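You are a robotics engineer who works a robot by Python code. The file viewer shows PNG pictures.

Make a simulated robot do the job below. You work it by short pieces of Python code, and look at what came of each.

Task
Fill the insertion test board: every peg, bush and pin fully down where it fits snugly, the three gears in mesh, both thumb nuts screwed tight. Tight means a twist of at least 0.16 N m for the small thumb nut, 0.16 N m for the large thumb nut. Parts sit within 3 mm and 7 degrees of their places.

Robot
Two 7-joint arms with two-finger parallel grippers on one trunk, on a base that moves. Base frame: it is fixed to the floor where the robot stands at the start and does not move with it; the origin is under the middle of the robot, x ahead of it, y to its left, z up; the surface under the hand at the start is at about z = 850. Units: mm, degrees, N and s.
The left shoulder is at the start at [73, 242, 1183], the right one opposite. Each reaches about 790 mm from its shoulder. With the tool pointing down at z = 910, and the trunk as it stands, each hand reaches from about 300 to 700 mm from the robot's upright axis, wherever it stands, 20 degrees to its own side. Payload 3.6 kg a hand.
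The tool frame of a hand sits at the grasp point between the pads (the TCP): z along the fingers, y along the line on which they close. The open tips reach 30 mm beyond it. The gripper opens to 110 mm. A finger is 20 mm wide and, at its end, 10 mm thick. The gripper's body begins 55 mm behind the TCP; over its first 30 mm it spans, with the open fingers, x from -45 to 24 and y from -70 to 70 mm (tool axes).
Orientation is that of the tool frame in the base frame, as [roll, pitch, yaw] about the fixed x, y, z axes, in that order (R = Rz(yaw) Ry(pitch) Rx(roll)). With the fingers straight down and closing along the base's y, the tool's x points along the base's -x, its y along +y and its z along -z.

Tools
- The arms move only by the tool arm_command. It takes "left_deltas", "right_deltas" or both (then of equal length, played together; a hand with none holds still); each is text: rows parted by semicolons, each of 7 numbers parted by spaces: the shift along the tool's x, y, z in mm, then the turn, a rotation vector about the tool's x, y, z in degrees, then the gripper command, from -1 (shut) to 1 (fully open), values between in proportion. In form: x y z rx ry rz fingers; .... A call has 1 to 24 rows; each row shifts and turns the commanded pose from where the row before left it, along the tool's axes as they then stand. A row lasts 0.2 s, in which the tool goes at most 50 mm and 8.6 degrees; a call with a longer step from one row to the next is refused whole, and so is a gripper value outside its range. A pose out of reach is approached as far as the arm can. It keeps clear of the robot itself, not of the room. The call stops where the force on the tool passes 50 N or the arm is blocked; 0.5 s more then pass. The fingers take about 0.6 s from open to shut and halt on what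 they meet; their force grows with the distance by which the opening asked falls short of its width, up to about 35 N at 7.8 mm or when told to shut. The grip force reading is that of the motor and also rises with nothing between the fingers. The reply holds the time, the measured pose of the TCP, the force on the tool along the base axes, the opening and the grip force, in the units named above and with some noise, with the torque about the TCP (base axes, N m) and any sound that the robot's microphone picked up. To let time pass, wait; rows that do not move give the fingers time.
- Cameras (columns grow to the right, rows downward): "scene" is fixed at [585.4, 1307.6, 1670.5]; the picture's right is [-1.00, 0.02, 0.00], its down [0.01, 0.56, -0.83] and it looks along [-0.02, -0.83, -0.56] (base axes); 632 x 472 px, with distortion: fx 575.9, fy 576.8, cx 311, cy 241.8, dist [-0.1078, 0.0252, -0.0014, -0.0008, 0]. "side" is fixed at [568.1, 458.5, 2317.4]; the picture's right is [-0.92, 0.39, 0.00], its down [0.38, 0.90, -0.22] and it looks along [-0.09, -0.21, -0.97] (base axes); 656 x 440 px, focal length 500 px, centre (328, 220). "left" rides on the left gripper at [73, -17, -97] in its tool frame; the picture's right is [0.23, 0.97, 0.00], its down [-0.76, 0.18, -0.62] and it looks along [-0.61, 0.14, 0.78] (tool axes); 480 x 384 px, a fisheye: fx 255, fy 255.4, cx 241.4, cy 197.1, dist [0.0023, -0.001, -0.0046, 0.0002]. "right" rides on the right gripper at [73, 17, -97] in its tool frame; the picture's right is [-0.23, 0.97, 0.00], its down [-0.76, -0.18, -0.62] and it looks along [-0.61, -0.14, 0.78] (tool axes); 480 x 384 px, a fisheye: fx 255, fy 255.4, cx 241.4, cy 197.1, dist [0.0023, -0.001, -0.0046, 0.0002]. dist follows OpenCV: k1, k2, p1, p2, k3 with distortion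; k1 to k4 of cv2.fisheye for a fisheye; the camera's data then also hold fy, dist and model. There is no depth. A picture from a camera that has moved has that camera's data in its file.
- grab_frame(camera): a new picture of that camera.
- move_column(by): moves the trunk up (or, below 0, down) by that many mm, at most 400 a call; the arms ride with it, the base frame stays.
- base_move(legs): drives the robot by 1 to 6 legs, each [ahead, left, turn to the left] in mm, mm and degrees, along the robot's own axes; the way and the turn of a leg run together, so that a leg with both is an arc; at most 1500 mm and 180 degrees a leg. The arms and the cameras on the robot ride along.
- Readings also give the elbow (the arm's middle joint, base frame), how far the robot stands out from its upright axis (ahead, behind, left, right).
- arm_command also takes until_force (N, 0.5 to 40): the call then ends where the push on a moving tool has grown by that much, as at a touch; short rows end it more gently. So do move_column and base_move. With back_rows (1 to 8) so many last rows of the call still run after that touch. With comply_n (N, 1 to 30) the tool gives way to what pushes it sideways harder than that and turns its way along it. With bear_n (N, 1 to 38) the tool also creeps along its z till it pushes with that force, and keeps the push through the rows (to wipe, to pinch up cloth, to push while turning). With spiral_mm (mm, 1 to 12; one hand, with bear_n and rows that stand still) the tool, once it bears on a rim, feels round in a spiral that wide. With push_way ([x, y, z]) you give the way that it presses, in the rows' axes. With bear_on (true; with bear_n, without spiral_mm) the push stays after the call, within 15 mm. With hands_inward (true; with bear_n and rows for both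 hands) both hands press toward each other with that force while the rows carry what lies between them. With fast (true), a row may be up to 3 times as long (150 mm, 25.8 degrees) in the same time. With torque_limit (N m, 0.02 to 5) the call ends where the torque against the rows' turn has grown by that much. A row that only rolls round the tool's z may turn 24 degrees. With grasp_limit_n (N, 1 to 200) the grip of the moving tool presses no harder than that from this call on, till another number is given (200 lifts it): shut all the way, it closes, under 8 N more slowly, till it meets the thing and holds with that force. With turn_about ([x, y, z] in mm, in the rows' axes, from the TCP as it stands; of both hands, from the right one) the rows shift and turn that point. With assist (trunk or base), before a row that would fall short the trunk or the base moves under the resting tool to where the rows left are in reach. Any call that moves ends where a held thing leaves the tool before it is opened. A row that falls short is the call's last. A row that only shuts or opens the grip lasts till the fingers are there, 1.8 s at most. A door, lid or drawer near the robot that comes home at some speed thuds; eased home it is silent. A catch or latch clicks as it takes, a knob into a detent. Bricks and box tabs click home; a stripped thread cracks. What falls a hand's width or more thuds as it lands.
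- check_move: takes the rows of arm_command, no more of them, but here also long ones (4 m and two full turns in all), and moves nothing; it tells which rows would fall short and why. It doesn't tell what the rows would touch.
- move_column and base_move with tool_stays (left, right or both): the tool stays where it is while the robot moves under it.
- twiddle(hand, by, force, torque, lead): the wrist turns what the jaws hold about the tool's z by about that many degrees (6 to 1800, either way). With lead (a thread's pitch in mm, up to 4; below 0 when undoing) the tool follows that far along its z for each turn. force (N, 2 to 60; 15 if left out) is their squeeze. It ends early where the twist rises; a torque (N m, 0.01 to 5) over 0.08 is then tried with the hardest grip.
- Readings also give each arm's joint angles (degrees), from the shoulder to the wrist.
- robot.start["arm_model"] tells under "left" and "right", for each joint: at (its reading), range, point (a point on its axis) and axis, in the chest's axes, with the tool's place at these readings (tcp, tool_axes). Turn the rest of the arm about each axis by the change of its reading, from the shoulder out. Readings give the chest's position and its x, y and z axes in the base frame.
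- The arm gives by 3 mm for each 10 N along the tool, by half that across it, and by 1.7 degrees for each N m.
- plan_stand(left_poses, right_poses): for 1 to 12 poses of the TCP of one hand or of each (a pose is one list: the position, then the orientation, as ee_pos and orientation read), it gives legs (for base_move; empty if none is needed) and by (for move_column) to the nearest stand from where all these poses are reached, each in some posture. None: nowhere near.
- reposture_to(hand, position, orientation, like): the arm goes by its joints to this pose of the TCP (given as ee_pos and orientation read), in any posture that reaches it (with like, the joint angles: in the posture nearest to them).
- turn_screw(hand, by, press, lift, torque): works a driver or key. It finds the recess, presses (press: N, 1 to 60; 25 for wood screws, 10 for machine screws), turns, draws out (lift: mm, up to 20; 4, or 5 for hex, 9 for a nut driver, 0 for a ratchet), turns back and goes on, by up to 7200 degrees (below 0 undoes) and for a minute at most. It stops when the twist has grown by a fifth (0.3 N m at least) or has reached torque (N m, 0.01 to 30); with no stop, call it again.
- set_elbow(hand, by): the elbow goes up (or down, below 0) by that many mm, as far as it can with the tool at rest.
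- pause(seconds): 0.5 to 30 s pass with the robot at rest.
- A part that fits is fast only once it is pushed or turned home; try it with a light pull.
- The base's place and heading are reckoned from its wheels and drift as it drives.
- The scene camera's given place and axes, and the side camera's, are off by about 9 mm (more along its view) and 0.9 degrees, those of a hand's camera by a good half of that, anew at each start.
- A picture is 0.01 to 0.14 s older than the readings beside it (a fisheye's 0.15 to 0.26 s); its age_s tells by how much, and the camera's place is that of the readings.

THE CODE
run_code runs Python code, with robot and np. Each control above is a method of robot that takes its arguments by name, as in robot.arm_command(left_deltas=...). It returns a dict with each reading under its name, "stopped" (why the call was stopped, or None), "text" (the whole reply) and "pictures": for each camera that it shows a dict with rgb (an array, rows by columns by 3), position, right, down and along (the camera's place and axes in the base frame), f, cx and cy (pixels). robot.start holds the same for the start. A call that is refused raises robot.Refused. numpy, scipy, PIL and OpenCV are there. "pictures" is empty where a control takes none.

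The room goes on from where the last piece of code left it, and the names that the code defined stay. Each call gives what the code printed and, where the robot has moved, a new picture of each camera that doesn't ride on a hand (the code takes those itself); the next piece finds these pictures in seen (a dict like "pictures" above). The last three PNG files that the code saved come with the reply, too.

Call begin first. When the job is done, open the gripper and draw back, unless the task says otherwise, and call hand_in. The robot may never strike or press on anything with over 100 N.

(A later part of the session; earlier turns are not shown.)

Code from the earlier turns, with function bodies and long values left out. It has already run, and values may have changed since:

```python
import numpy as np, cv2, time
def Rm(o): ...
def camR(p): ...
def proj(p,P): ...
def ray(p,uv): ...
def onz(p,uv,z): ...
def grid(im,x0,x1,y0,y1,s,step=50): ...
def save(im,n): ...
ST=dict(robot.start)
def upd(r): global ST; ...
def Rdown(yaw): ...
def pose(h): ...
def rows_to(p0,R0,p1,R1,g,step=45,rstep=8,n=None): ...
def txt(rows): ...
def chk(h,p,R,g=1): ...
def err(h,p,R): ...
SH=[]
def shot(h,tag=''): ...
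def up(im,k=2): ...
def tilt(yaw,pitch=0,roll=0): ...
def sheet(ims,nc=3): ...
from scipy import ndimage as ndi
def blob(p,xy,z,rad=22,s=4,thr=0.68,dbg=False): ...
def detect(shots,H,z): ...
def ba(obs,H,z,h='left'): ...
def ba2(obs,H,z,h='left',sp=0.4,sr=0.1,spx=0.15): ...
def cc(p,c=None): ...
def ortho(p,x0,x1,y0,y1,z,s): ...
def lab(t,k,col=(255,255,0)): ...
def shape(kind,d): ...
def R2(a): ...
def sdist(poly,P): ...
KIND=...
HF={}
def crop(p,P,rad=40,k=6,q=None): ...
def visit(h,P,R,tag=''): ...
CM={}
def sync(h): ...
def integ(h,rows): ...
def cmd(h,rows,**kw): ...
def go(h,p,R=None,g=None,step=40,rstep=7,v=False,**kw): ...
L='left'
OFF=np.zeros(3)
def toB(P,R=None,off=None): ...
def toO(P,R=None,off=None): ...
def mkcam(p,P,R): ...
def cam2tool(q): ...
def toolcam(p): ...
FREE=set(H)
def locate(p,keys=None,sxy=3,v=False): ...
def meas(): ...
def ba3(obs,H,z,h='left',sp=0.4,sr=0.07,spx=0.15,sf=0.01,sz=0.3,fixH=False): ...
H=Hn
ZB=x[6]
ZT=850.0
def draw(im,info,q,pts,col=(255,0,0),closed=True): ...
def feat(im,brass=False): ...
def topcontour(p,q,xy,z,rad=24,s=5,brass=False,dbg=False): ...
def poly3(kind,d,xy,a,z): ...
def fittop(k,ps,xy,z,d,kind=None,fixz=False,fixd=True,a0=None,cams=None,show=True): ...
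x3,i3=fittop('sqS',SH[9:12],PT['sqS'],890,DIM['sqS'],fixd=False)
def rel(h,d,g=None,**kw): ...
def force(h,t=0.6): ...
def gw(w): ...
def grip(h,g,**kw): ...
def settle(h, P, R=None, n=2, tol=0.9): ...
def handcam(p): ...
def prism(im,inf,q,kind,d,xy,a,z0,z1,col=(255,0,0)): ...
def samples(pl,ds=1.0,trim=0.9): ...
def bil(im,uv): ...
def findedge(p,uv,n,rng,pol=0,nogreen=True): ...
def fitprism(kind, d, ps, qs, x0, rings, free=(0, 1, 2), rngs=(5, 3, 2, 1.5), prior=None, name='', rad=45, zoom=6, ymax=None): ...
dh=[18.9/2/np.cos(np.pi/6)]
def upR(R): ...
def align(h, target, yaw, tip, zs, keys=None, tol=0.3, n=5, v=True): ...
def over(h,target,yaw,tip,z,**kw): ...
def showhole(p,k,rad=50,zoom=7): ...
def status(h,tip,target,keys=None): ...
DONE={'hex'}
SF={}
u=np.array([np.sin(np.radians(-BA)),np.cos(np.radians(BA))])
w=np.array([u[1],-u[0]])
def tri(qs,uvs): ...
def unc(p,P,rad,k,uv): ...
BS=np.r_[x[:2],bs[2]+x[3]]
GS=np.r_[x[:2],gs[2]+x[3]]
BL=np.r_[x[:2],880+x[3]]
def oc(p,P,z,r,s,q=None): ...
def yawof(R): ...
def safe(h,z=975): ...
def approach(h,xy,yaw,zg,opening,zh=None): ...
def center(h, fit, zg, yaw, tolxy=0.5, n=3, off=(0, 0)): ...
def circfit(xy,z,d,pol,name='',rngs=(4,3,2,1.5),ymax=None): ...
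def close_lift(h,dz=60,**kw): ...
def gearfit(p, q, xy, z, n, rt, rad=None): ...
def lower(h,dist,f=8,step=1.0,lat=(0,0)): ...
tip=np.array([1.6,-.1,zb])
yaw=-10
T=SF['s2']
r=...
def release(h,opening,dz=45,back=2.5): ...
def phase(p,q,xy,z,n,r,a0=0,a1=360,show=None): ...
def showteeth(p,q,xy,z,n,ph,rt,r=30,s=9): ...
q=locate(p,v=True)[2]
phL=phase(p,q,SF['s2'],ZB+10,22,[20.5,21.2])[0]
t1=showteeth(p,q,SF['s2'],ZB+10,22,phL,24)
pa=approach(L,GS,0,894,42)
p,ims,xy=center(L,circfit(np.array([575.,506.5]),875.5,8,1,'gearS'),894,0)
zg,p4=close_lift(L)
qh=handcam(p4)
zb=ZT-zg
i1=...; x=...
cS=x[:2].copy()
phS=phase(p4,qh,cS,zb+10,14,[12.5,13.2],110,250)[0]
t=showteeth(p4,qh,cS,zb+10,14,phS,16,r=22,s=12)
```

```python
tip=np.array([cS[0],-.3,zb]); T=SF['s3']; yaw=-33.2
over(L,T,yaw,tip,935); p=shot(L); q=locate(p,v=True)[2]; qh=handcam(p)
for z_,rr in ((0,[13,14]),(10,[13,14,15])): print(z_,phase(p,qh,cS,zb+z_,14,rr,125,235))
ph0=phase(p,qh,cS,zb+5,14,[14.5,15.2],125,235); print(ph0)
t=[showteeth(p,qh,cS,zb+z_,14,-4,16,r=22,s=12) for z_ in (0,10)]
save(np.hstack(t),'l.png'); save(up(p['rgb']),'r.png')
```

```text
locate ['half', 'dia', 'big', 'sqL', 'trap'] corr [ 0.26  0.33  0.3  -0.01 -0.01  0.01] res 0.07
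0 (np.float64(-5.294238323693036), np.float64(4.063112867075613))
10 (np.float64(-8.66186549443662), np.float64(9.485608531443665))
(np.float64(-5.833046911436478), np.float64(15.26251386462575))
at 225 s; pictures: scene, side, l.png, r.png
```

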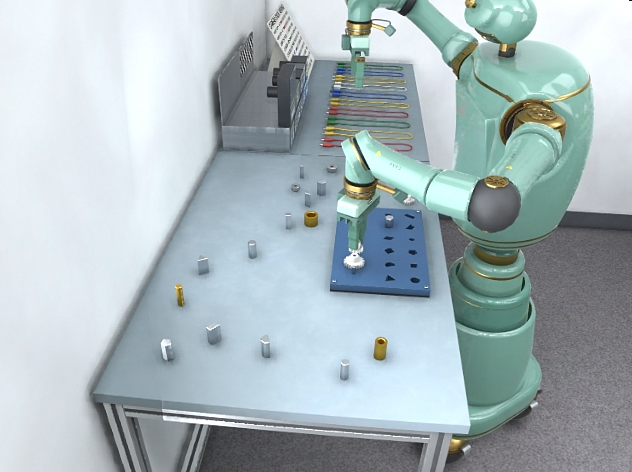

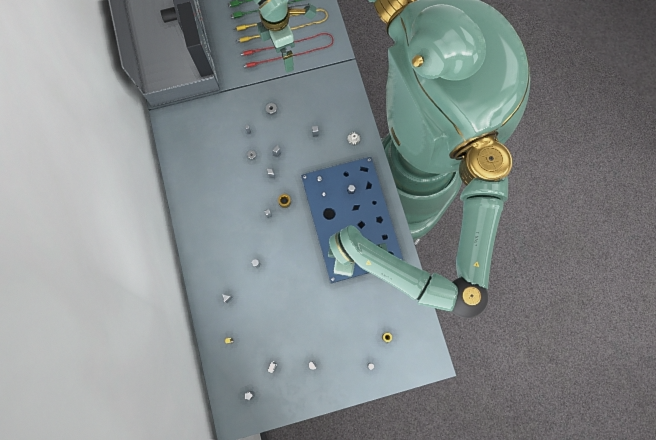

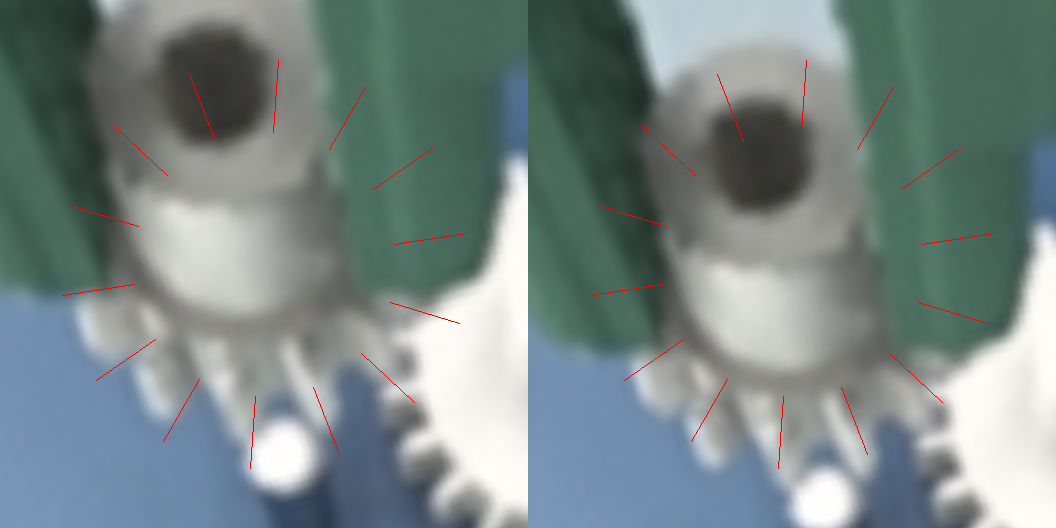

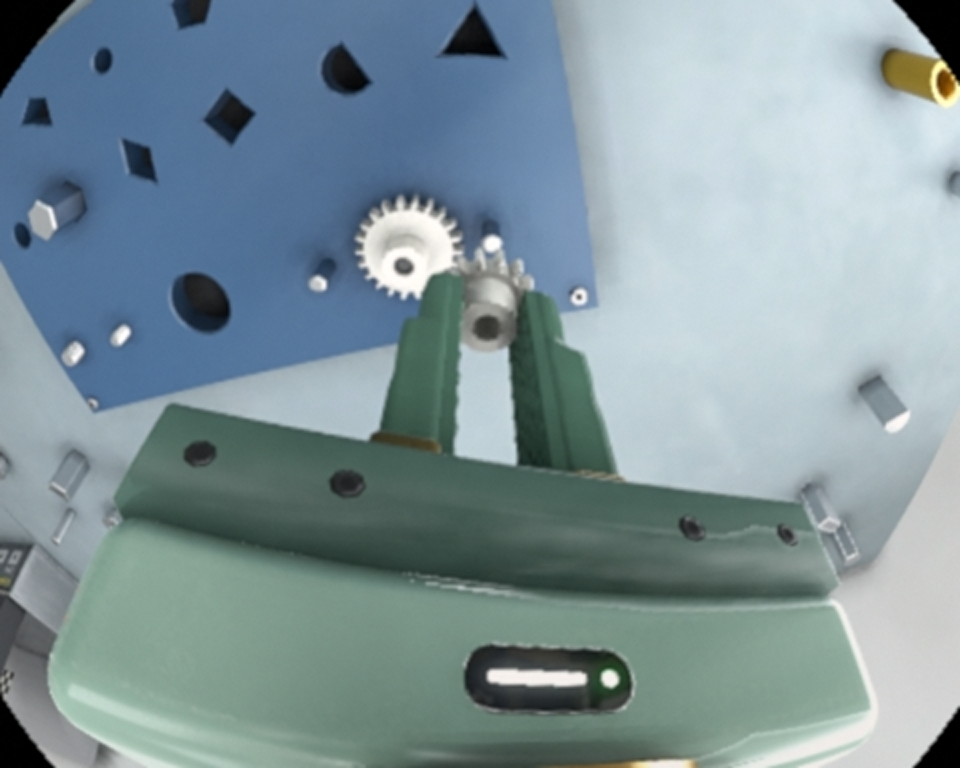

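```python
yaw=-31.2
over(L,T,yaw,tip,903,step=12)
pa,tp,tR,e=align(L,T,yaw,tip,894.5,tol=.4)
r=lower(L,8,8); d,F,p=status(L,tip,T)
if not r['stopped']: r=lower(L,19,8); d,F,p=status(L,tip,T)
save(np.hstack([crop(q_,[*T[:2],895],70,5,q_['q_b'])[0] for q_ in (pa,p)]),'l.png')
```

```text
align 4 [ 2.4   0.57 -7.52] [ 0.26  0.1  -0.17]
 align 4 [ 0.01  0.55 -0.45] [ 0.3   0.11 -0.14]
 align 4 [-0.33 -0.62 -0.06] [ 0.3   0.11 -0.19]
 align 4 [ 0.11 -0.64 -0.68] [-0.25  0.09  0.36]
 align 4 [ 0.76 -0.75 -1.14] [-0.22  0.07 -0.17]
 align 4 [-0.24  0.44  0.25] [ 0.22  0.02 -0.16]
depth -13.6 off [-0.66 -0.41] F [ 0.29  0.1  -0.33] M [0.01, -0.03, 0.0] gap 16.8 n 4
STOPPED: stopped in row 18 (left hand): the force on the tool changed by as much as was asked; the commanded pose now lies on the row's line, as far along as the tool got
depth -0.6 off [-0.3 -0.3] F [-1.52  0.32  1.67] M [0.02, 0.03, -0.01] gap 16.8 n 3
at 240 s; pictures: scene, side, l.png
```

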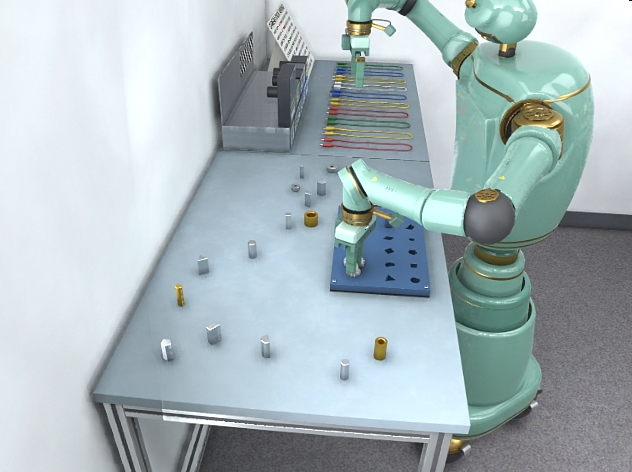

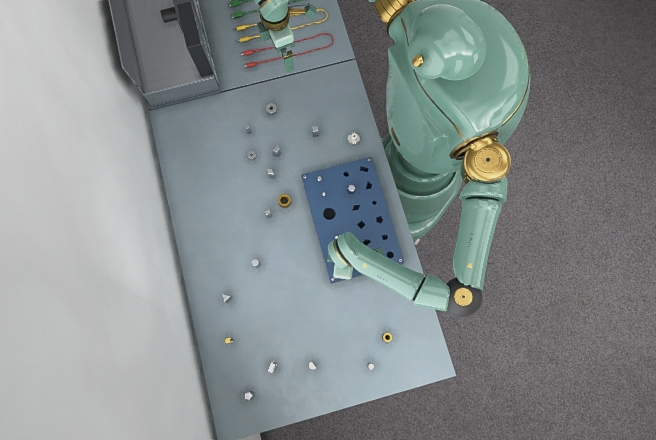

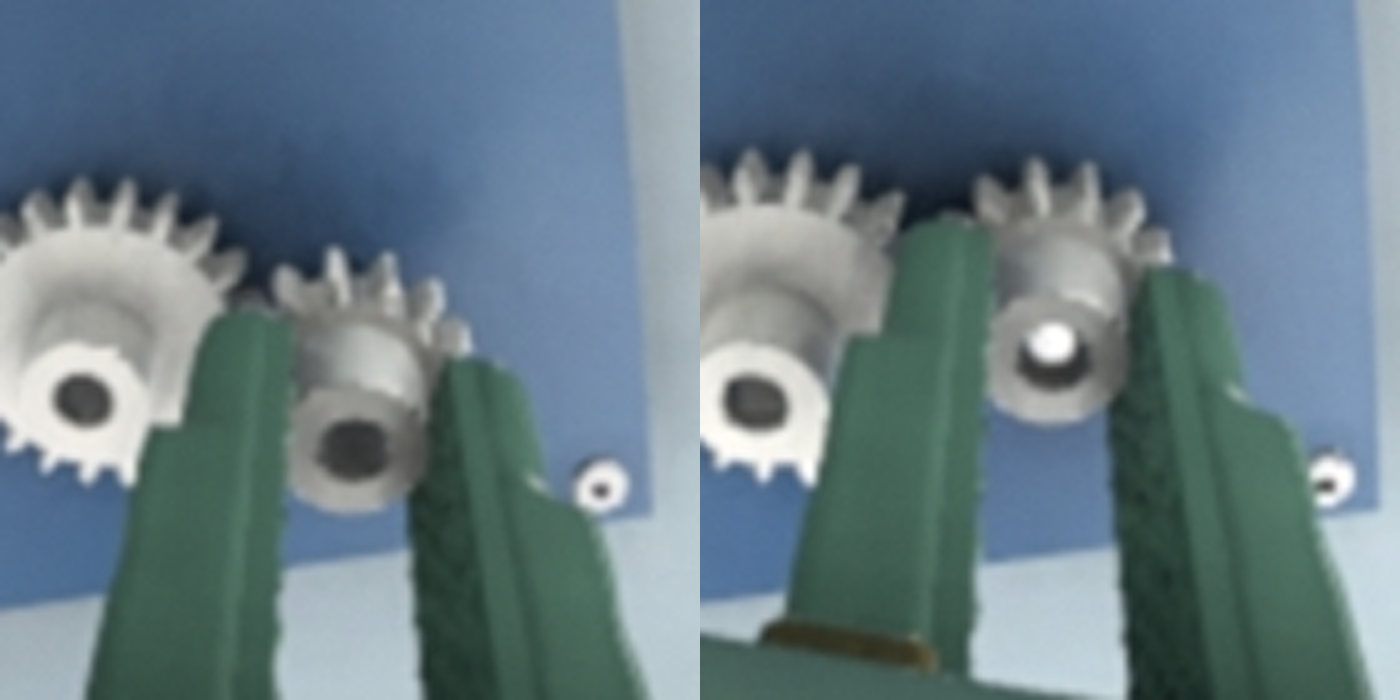

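```python
release(L,25,dz=40,back=0); DONE.add('gearS')
go(L,CM[L][0]+[10,-15,0],g=gw(70)); p=shot(L); q=locate(p,v=True)[2]
phL=phase(p,q,SF['s2'],ZB+10,22,[20.5,21.2]); print(phL)
save(ortho(q,410,480,220,315,ZB+10,10),'l.png')
safe(L); pa=approach(L,BL,-30,898.5,56)
p,ims,xy=center(L,circfit(BL,877.6,35.6,0,'bushL'),898.5,-30)
save(ims[0],'r.png')
```

```text
locate ['dia', 'big', 'sqL'] corr [ 0.14 -0.06  0.27 -0.03 -0.02  0.  ] res 0.03
(np.float64(3.3146344071850153), np.float64(23.062655559683318))
bushL fit [535.98  46.24   0.     0.     0.22] n 51 mad 0.08
 centre [  0.33  -1.54 -47.22]
bushL fit [535.29  45.42   0.     0.     0.34] n 51 mad 0.12
 centre [ 1.04 -0.27 -0.58]
bushL fit [534.89  45.66   0.     0.     0.24] n 51 mad 0.13
 centre [ 0.21 -0.14  0.27]
at 253 s; pictures: scene, side, l.png, r.png
```

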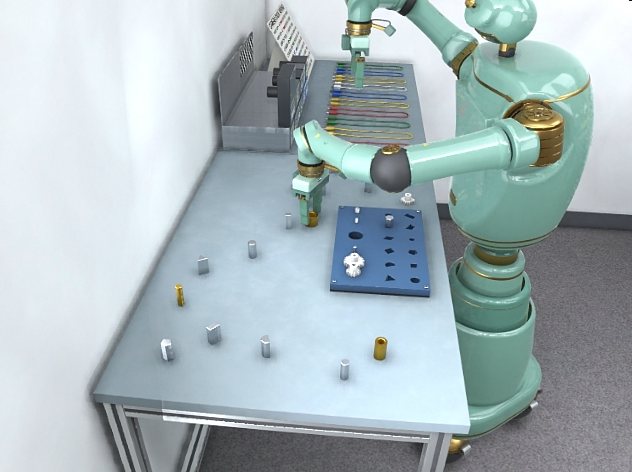

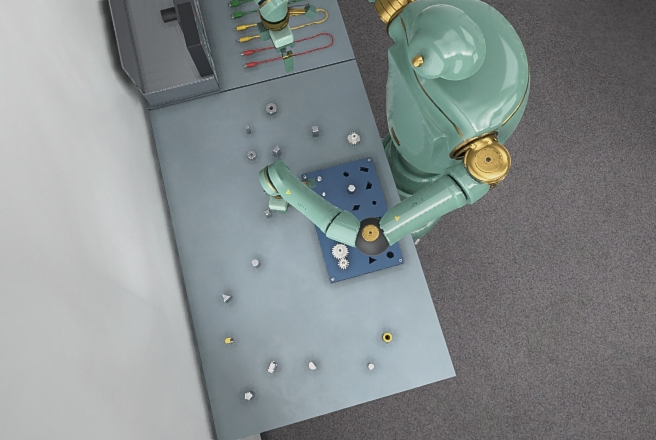

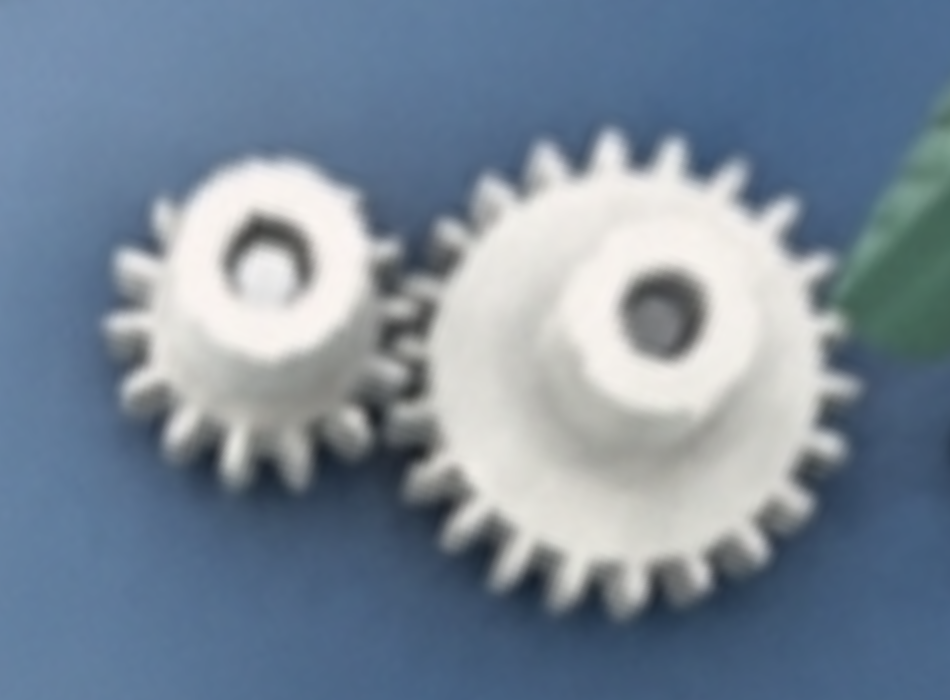

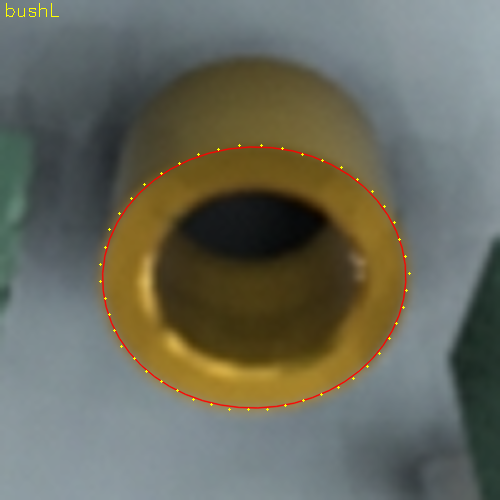

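```python
def inhand(kind,d,p,zb,ht,a0=0,name='',free=(0,1,2),x0=(0,0),ymax=None,useTop=True,ch=.8,rad=55,zoom=6):
    qh=handcam(p); gap=p['gap']
    rings=[(zb+ch,'near',0)]+([(zb+ht-.5,'all',0)] if useTop else [])
    return fitprism(kind,d,[p],[qh],[*x0,a0,0,0],rings,free=free,name=name,ymax=ymax or gap/2-1.5,rad=rad,zoom=zoom,rngs=(4,3,2,1.5),prior=[10,1,30,1,.3])
def push_in(h,T,tip,d_entry,d_final,f=10,keys=None):
    # depths are measured below the board top
    d,F,p=status(h,tip,T,keys); last=d; stuck=0
    for i in range(8):
        dist=min(d_final-d+5,(d_entry+5-d) if d<d_entry+1.5 else 99)
        lat=np.clip(F[:2]*.15,-.5,.5) if d>d_entry+1 else (0,0)
        r=lower(h,dist,f,lat=lat); d,F,p=status(h,tip,T,keys)
        if d>d_final-1.3 and (r['stopped'] or F[2]>4): return True,p
        stuck=stuck+1 if d-last<.7 else 0; last=d
        if stuck>=2: return False,p
    return False,p
zg,p4=close_lift(L); zb=ZT-zg
x,ims=inhand('rnd',[35.8],p4,zb,28,name='bushL',free=(0,1,4),rad=62,zoom=5)
tip=np.array([x[0],x[1],zb]); T=HF['big']; yaw=-20; FREE.discard('big')
over(L,T,yaw,tip,925); over(L,T,yaw,tip,ZB+12,step=12)
pa,tp,tR,e=align(L,T,yaw,tip,ZB+2.5,tol=.4)
ok,p=push_in(L,T,tip,0,16); print(ok)
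save(ims[0],'r.png'); save(np.hstack([crop(q_,[*T[:2],885],70,5,q_['q_b'])[0] for q_ in (pa,p)]),'l.png')
```

```text
gap 35.4 grip 35.0 F [-0.04 -0.17  0.02] zg 897.83
gap 35.4
bushL fit [-0.18 -0.17  0.    0.    0.25] n 54 mad 0.19
 align 3 [  0.27  -2.24 -10.11] [0.25 0.04 0.2 ]
 align 3 [ 0.14  0.36 -0.83] [0.27 0.06 0.23]
depth -3.4 off [-0.16 -0.23] F [ 0.34 -0.01 -1.13] M [0.0, 0.02, 0.04] gap 35.4 n 3
depth 5.7 off [ 0.13 -0.61] F [ 1.86 -0.03 -1.38] M [0.01, -0.1, -0.05] gap 35.4 n 2
STOPPED: stopped in row 15 (left hand): the force on the tool changed by as much as was asked; the commanded pose now lies on the row's line, as far along as the tool got
depth 16.2 off [ 0.12 -0.76] F [ 2.9  -1.23 -1.66] M [-0.05, -0.18, 0.01] gap 35.4 n 2
True
at 270 s; pictures: scene, side, r.png, l.png
```

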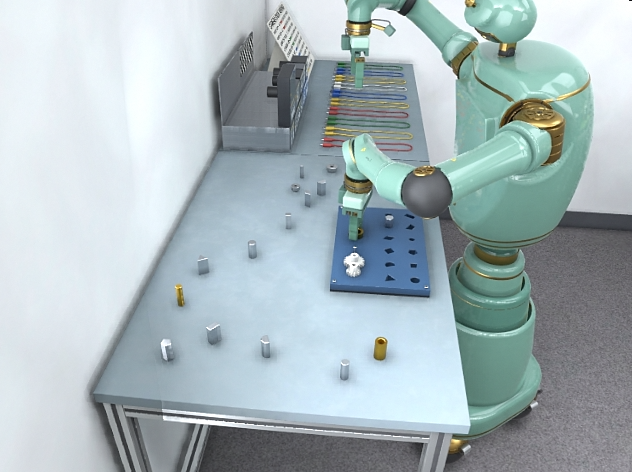

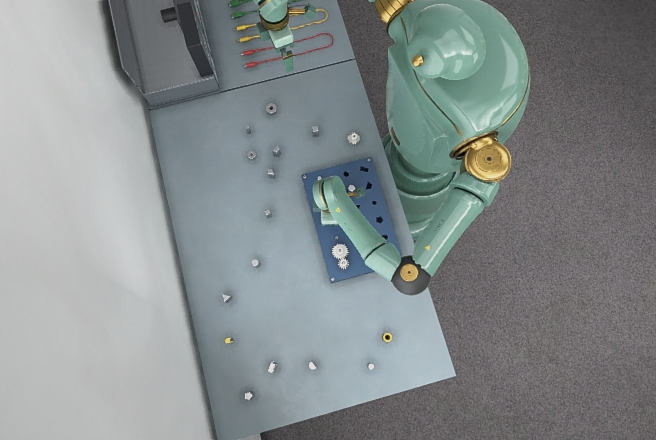

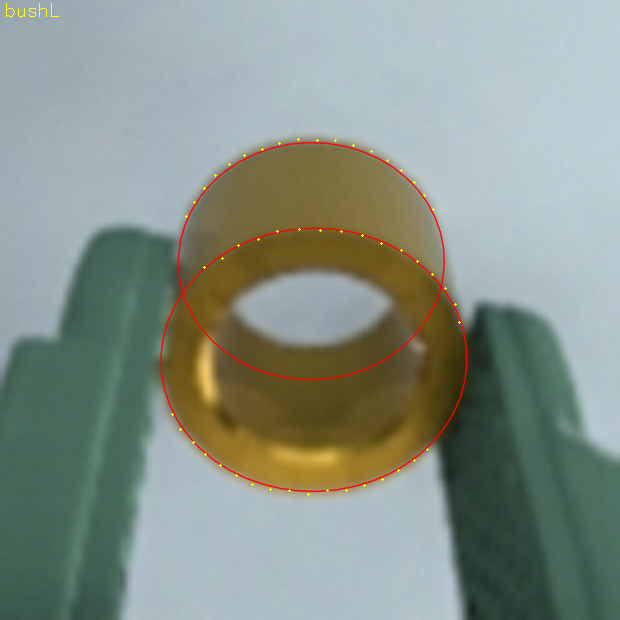

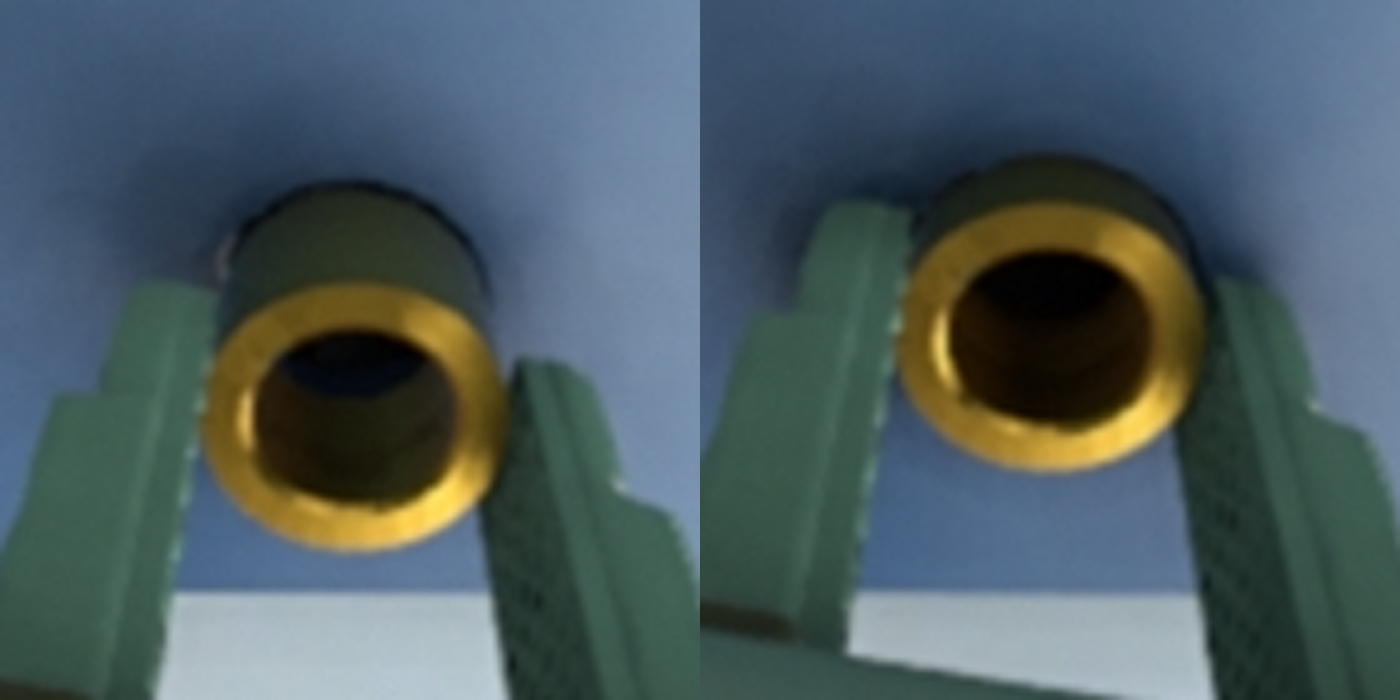

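```python
BIAS=np.array([-.15,.4,0])
release(L,48,dz=45,back=0); DONE.add('bushL')
p=shot(L); q=locate(p,v=True)[2]
x,i0=fitprism('rnd',[35.8],[p],[q],[*H['big'],0,0,0],[(ZB+11.6,'all',0)],free=(0,1,4),name='bushL in',rad=50,zoom=5,rngs=(3,2,1.5)); print(H['big'])
safe(L); pa=approach(L,BS,0,911,46,zh=950)
p,ims,xy=center(L,circfit(BS,891.6,24,0,'bushS'),911,0)
save(sheet(i0+ims,2),'l.png')
```

```text
locate ['rndM', 'half', 'tri'] corr [ 0.48 -0.72 -0.02 -0.02 -0.    0.  ] res 0.03
bushL in fit [428.33 135.16   0.     0.     0.42] n 51 mad 0.12
[428.41561455 135.72256731]
go err (array([ 2.41, -4.78,  0.1 ]), array([ 0.3, -0.5, -0.2]))
bushS fit [418.9  526.     0.     0.     0.06] n 45 mad 0.12
 centre [ -1.24  -0.36 -38.44]
bushS fit [419.08 525.58   0.     0.     0.13] n 50 mad 0.12
 centre [ 0.79  0.48 -1.77]
bushS fit [418.2  526.2    0.     0.    -0.01] n 47 mad 0.12
 centre [-0.66  0.02  1.8 ]
bushS fit [418.91 525.05   0.     0.     0.08] n 43 mad 0.11
 centre [ 0.55  0.09 -0.88]
at 284 s; pictures: scene, side, l.png
```

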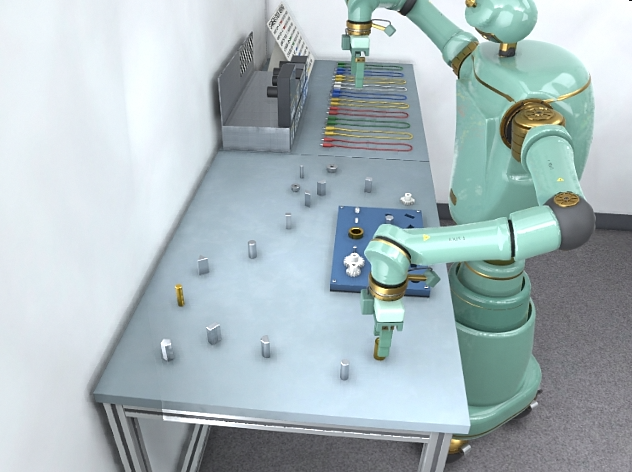

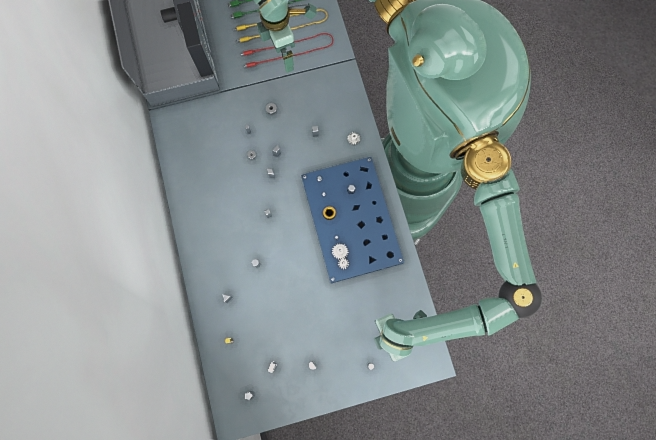

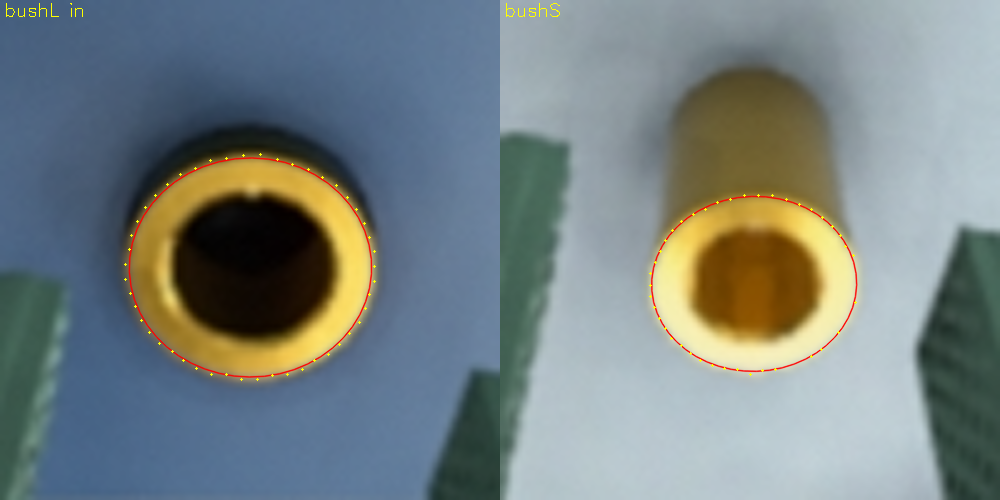

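```python
zg,p4=close_lift(L); zb=ZT-zg
x,ims=inhand('rnd',[23.9],p4,zb,42,name='bushS',free=(0,1,4),rad=55,zoom=5)
tip=np.array([x[0],x[1],zb]); TB=np.array([428.4,135.2]); T=TB; yaw=-5
over(L,T,yaw,tip,930); over(L,T,yaw,tip,ZB+24,step=12)
pa,tp,tR,e=align(L,T,yaw,tip,ZB+14.5,tol=.4)
ok,p=push_in(L,T,tip,-12,16); print(ok)
save(ims[0],'r.png'); save(np.hstack([crop(q_,[*T[:2],895],70,5,q_['q_b'])[0] for q_ in (pa,p)]),'l.png')
```

```text
gap 23.3 grip 34.7 F [0.75 0.09 1.25] zg 911.77
gap 23.3
bushS fit [ 0.07 -0.17  0.    0.   -0.  ] n 50 mad 0.16
 align 4 [ 0.01  1.45 -7.7 ] [-0.21  0.    0.25]
 align 3 [-0.14  0.4   0.78] [-0.24 -0.02  0.35]
depth -13.8 off [ 0.17 -0.41] F [-0.35  0.22 -0.93] M [-0.02, 0.01, 0.01] gap 23.3 n 3
STOPPED: stopped in row 7 (left hand): the force on the tool changed by as much as was asked; the commanded pose now lies on the row's line, as far along as the tool got
depth -12.4 off [ 0.82 -0.53] F [ 0.56 -0.11  0.32] M [-0.02, -0.04, -0.02] gap 23.3 n 3
STOPPED: stopped in row 6 (left hand): the force on the tool changed by as much as was asked; the commanded pose now lies on the row's line, as far along as the tool got
depth -12.1 off [ 1.08 -0.51] F [-0.39  0.46  0.99] M [0.01, -0.03, 0.0] gap 23.3 n 3
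STOPPED: stopped in row 6 (left hand): the force on the tool changed by as much as was asked; the commanded pose now lies on the row's line, as far along as the tool got
depth -12.0 off [ 1.16 -0.53] F [0.03 0.25 1.34] M [-0.04, -0.08, 0.01] gap 23.3 n 3
False
at 305 s; pictures: scene, side, r.png, l.png
```

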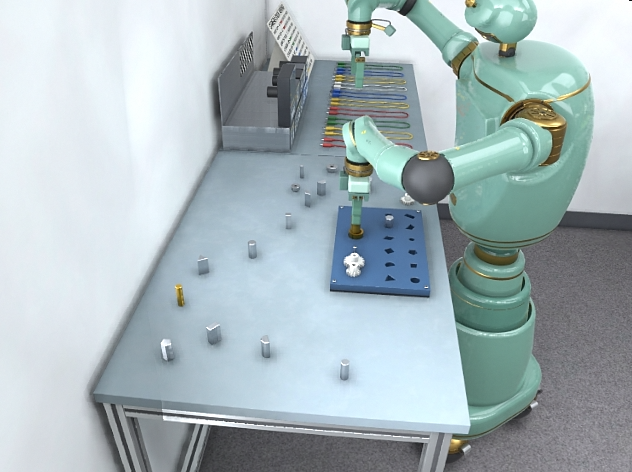

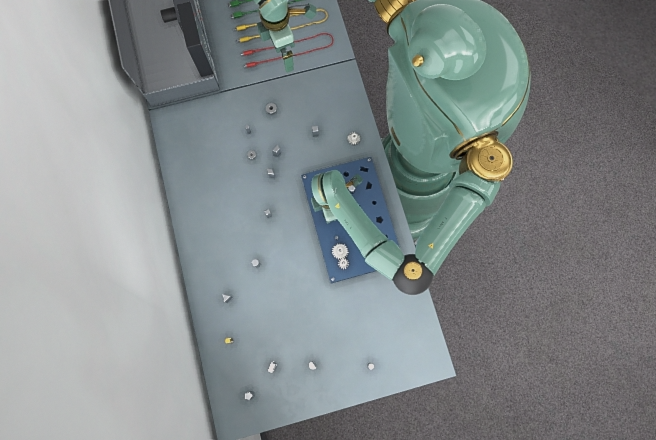

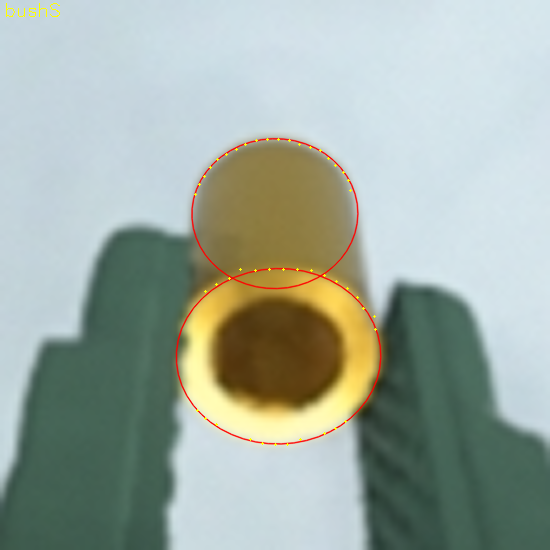

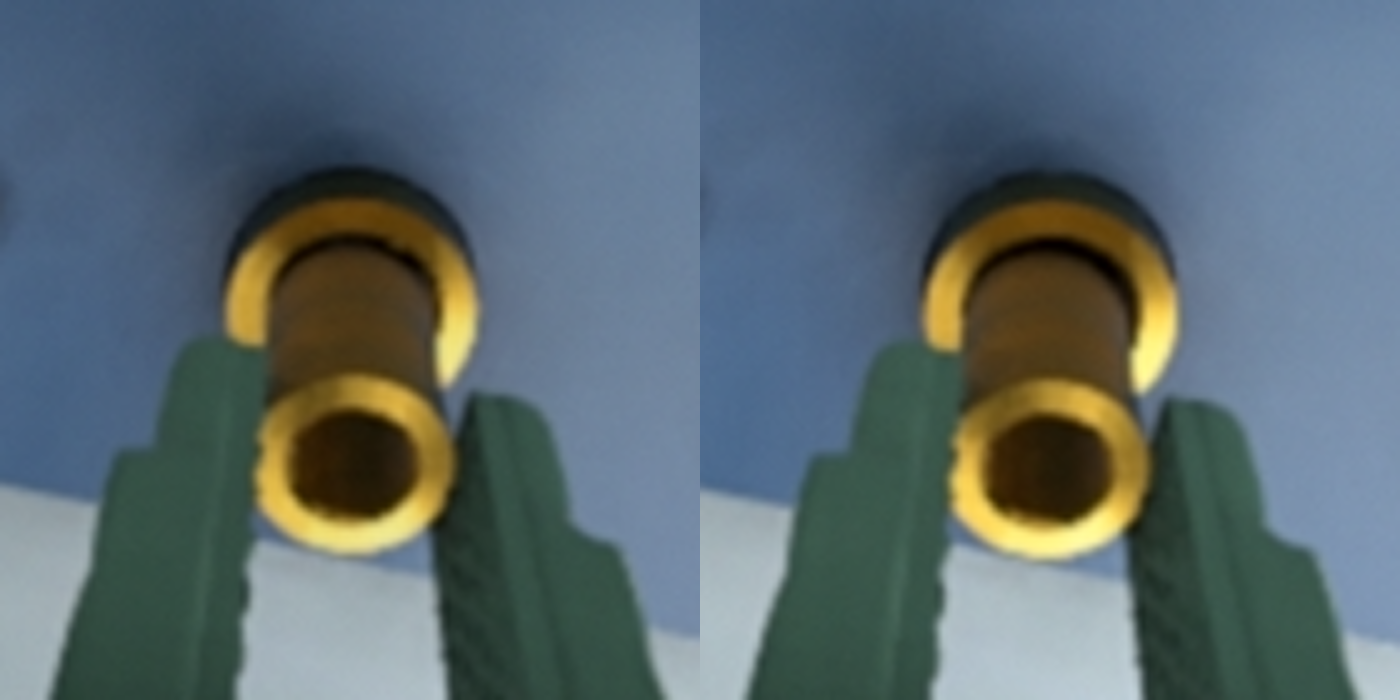

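```python
def status(h,tip,target,keys=None):
    global LASTOFF
    F=force(h); p=shot(h); tp,tR,q,nh=locate(p,keys); T=tp+upR(tR)@np.array(tip); LASTOFF=R2(-OFF[2])@(T[:2]-target[:2]) if nh else np.zeros(2)
    print('depth %.1f'%(ZB-T[2]),'off',(T[:2]-target[:2]).round(2),'F',F,'M',ST[h+'_moment'],'gap',ST[h+'_finger_gap'],'n',nh); return ZB-T[2],F,p
def push_in(h,T,tip,d_entry,d_final,f=10,keys=None,tries=4):
    d,F,p=status(h,tip,T,keys); last=d; stuck=0
    for i in range(12):
        inside=d>d_entry+1.5
        if not inside and np.abs(LASTOFF).max()>.45:
            for j in range(3):
                rel(h,np.r_[-LASTOFF*.85,.5 if F[2]>1 else 0]); d,F,p=status(h,tip,T,keys)
                if np.abs(LASTOFF).max()<.45: break
        dist=(d_final-d+5) if inside else (d_entry+6-d)
        lat=np.clip(F[:2]*.15,-.5,.5) if inside else (0,0)
        r=lower(h,dist,f if inside else 8,lat=lat); d,F,p=status(h,tip,T,keys)
        if d>d_final-1.3 and (r['stopped'] or F[2]>4): return True,p
        stuck=stuck+1 if d-last<.7 else 0; last=d
        if stuck>=(2 if inside else tries): return False,p
    return False,p
ok,p=push_in(L,T,tip,-12,16); print(ok)
save(np.hstack([crop(q_,[*T[:2],895],70,5,q_['q_b'])[0] for q_ in (pa,p)]),'l.png')
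```

```text
depth -12.1 off [ 1.14 -0.61] F [0.75 0.09 1.31] M [0.01, -0.04, 0.01] gap 23.3 n 3
depth -12.2 off [-0.55  0.28] F [ 0.25  0.11 -1.02] M [0.01, 0.02, -0.03] gap 23.3 n 3
depth -12.6 off [0.08 0.31] F [ 0.02 -0.3  -1.1 ] M [-0.01, -0.02, 0.01] gap 23.3 n 3
STOPPED: stopped in row 6 (left hand): the force on the tool changed by as much as was asked; the commanded pose now lies on the row's line, as far along as the tool got
depth -12.1 off [0.57 0.18] F [0.24 0.02 0.22] M [-0.05, -0.06, 0.04] gap 23.3 n 3
depth -12.2 off [-0.05  0.2 ] F [-0.32 -0.01 -1.02] M [-0.03, 0.03, 0.04] gap 23.3 n 3
depth -6.2 off [-0.05 -0.29] F [ 0.31  0.07 -0.76] M [-0.01, -0.01, -0.01] gap 23.3 n 3
STOPPED: stopped in row 4 (left hand): the force on the tool changed by as much as was asked; the commanded pose now lies on the row's line, as far along as the tool got
depth 15.8 off [0.14 0.08] F [0.01 0.19 1.2 ] M [0.0, 0.01, -0.04] gap 23.3 n 2
True
at 324 s; pictures: scene, side, l.png
```

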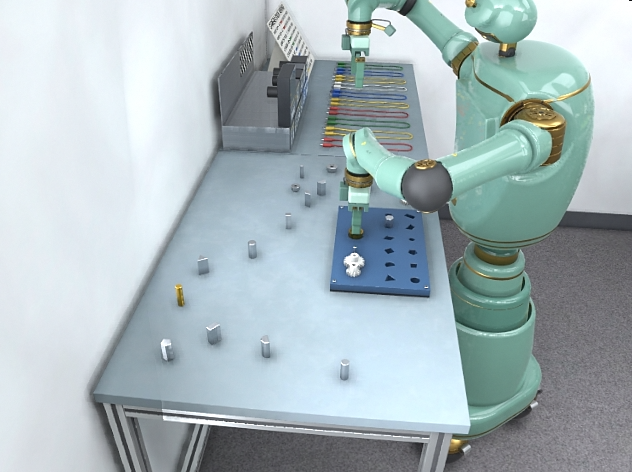

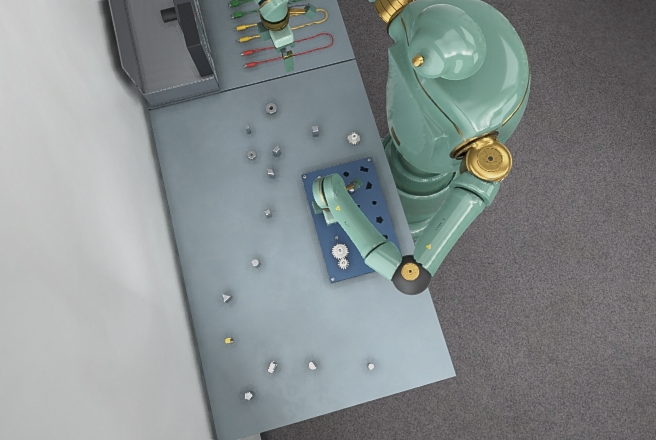

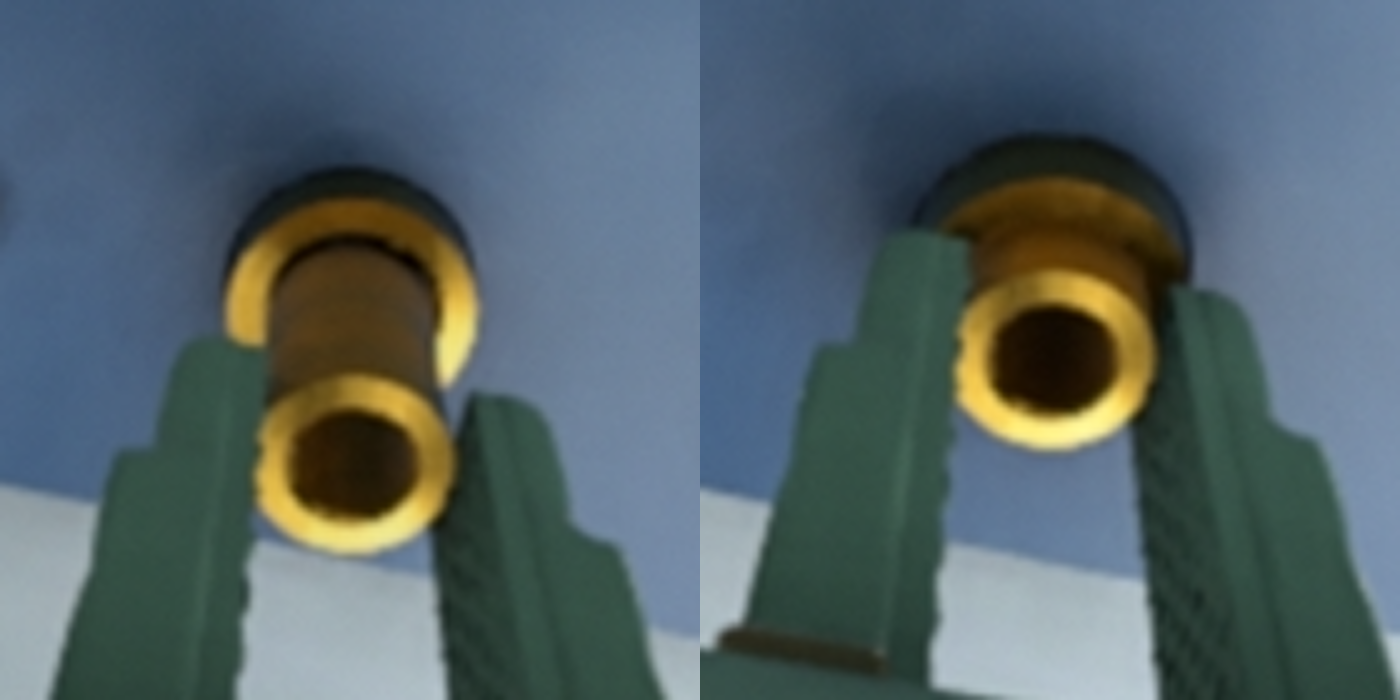

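```python
release(L,36,dz=45,back=0); DONE.add('bushS')
PD={'tri':[14.6],'half':[22,4.2],'sqL':[18.4],'dia':[30,18.2],'hex':dh,'rndM':[15.8],'rndL':[20.1],'sqS':[14.3],'pent':[11.15],'rndS':[12.1],'trap':[25.8,13.4,14.2],'rect':[24.3,11.3]}
def polyfit(k,xy,a,z=891.3,rngs=(4,3,2,1.5)):
    st={'x':np.array([xy[0],xy[1],a,0,-.2])}
    def f(p,q):
        x,ims=fitprism(KIND[k],PD[k],[p],[q],st['x'],[(z,'all',0)],free=(0,1,2,4),name=k,rad=45,zoom=6,rngs=rngs,prior=[10,10,2,1,.3]); st['x']=x; st['x'][2]=a; return x[:2],ims
    return f
safe(L); pa=approach(L,x3,-2.2,906,36)
xs,i0=fitprism('sq',PD['sqS'],SH[9:12]+[pa],[cc(p) for p in SH[9:12]+[pa]],[*x3[:2],-2.2,0,0],[(891.3,'all',0)],free=(0,1,2,4),name='sqS')
p,ims,xy=center(L,polyfit('sqS',xs,xs[2]),906,-2.2)
save(sheet(i0[-1:]+ims,2),'l.png')
```

```text
sqS fit [594.47  65.06  -1.4    0.    -0.71] n 204 mad 0.16
sqS fit [594.3   65.05   0.04   0.    -0.78] n 56 mad 0.16
 centre [ -0.26   0.25 -43.84]
sqS fit [595.61  65.35  -1.26   0.    -0.7 ] n 55 mad 0.29
 centre [ 0.92  0.65 -1.79]
sqS fit [594.84  65.49  -1.45   0.    -0.68] n 54 mad 0.26
 centre [-0.2   0.68  0.78]
sqS fit [593.81  65.27  -1.48   0.    -0.86] n 56 mad 0.27
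 centre [-1.25 -0.55  0.71]
at 336 s; pictures: scene, side, l.png
```

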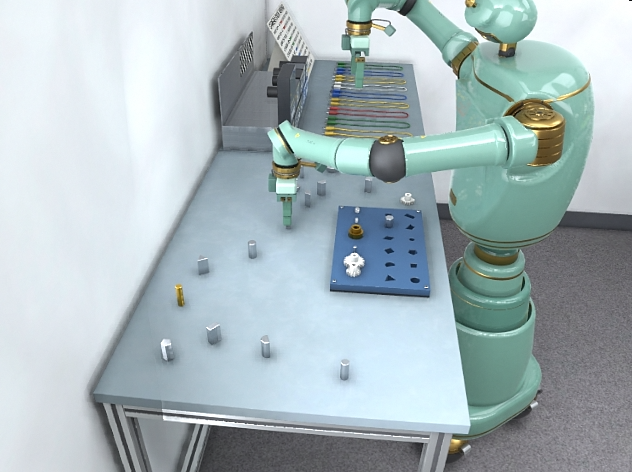

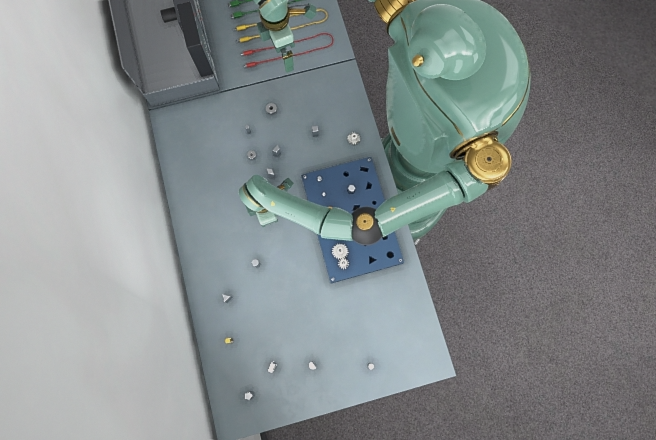

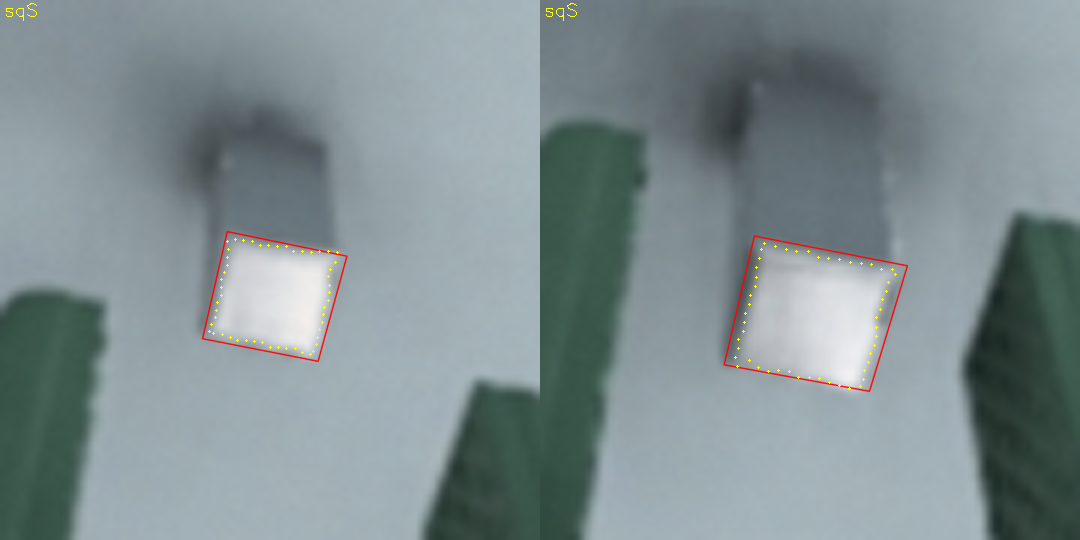

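```python
def insert(k,tip,yaw,T=None,tol=.4):
    T=HF[k] if T is None else T; FREE.discard(k)
    over(L,T,yaw,tip,925); over(L,T,yaw,tip,ZB+12,step=12)
    pa,tp,tR,e=align(L,T,yaw,tip,ZB+2.5,tol=tol,n=3)
    ok,p=push_in(L,T,tip,0,16); print('inserted',ok)
    return ok,np.hstack([crop(q_,[*T[:2],885],55,6,q_['q_b'])[0] for q_ in (pa,p)])
zg,p4=close_lift(L); zb=ZT-zg
x,ims=inhand('sq',PD['sqS'],p4,zb,42,a0=0,name='sqS',free=(0,1),useTop=False)
tip=np.array([x[0],-.2,zb])+BIAS; print(tip); save(ims[0],'r.png')
print(chk(L,[*HF['sqS'][:2],910],tilt(-7.5))['text'])
ok,im=insert('sqS',tip,HF['sqS'][2]); save(im,'l.png')
```

```text
gap 12.7 grip 35.3 F [ 0.17  0.19 -0.06] zg 905.45
gap 12.7
sqS fit [-0.29 -0.01  0.    0.    0.  ] n 26 mad 0.13
[ -0.43994289   0.2        -55.44941392]
every row is in reach
go err (array([-8.42,  6.79,  0.25]), array([ 0.28, -0.14, -0.22]))
go err (array([-7.62,  5.69,  0.91]), array([ 0.28, -0.14, -0.22]))
 align 8 [-7.09  6.46 -8.89] [ 0.31 -0.11 -0.29]
go err (array([-7.31,  7.24,  0.72]), array([ 0.09, -0.28, -0.21]))
 align 6 [-0.4   0.83  0.28] [-0.28 -0.14  0.14]
go err (array([-6.93,  6.41,  1.32]), array([ 0.1 , -0.18, -0.21]))
 align 6 [-0.03 -0.08  0.35] [-0.32 -0.16  0.14]
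depth -2.4 off [0.33 0.12] F [ 0.06 -0.01 -0.39] M [0.0, 0.01, -0.04] gap 12.7 n 6
go err (array([-7.33,  7.51, -0.24]), array([ 0.3 , -0.21, -0.11]))
depth 5.5 off [-0.12  0.23] F [ 0.74 -2.72  0.69] M [-0.1, -0.04, 0.0] gap 12.7 n 6
STOPPED: stopped in row 14 (left hand): the force on the tool changed by as much as was asked; the commanded pose now lies on the row's line, as far along as the tool got
depth 15.5 off [0.27 0.11] F [-0.21 -0.19  1.95] M [0.02, 0.04, -0.01] gap 12.7 n 6
inserted True
at 355 s; pictures: scene, side, r.png, l.png
```

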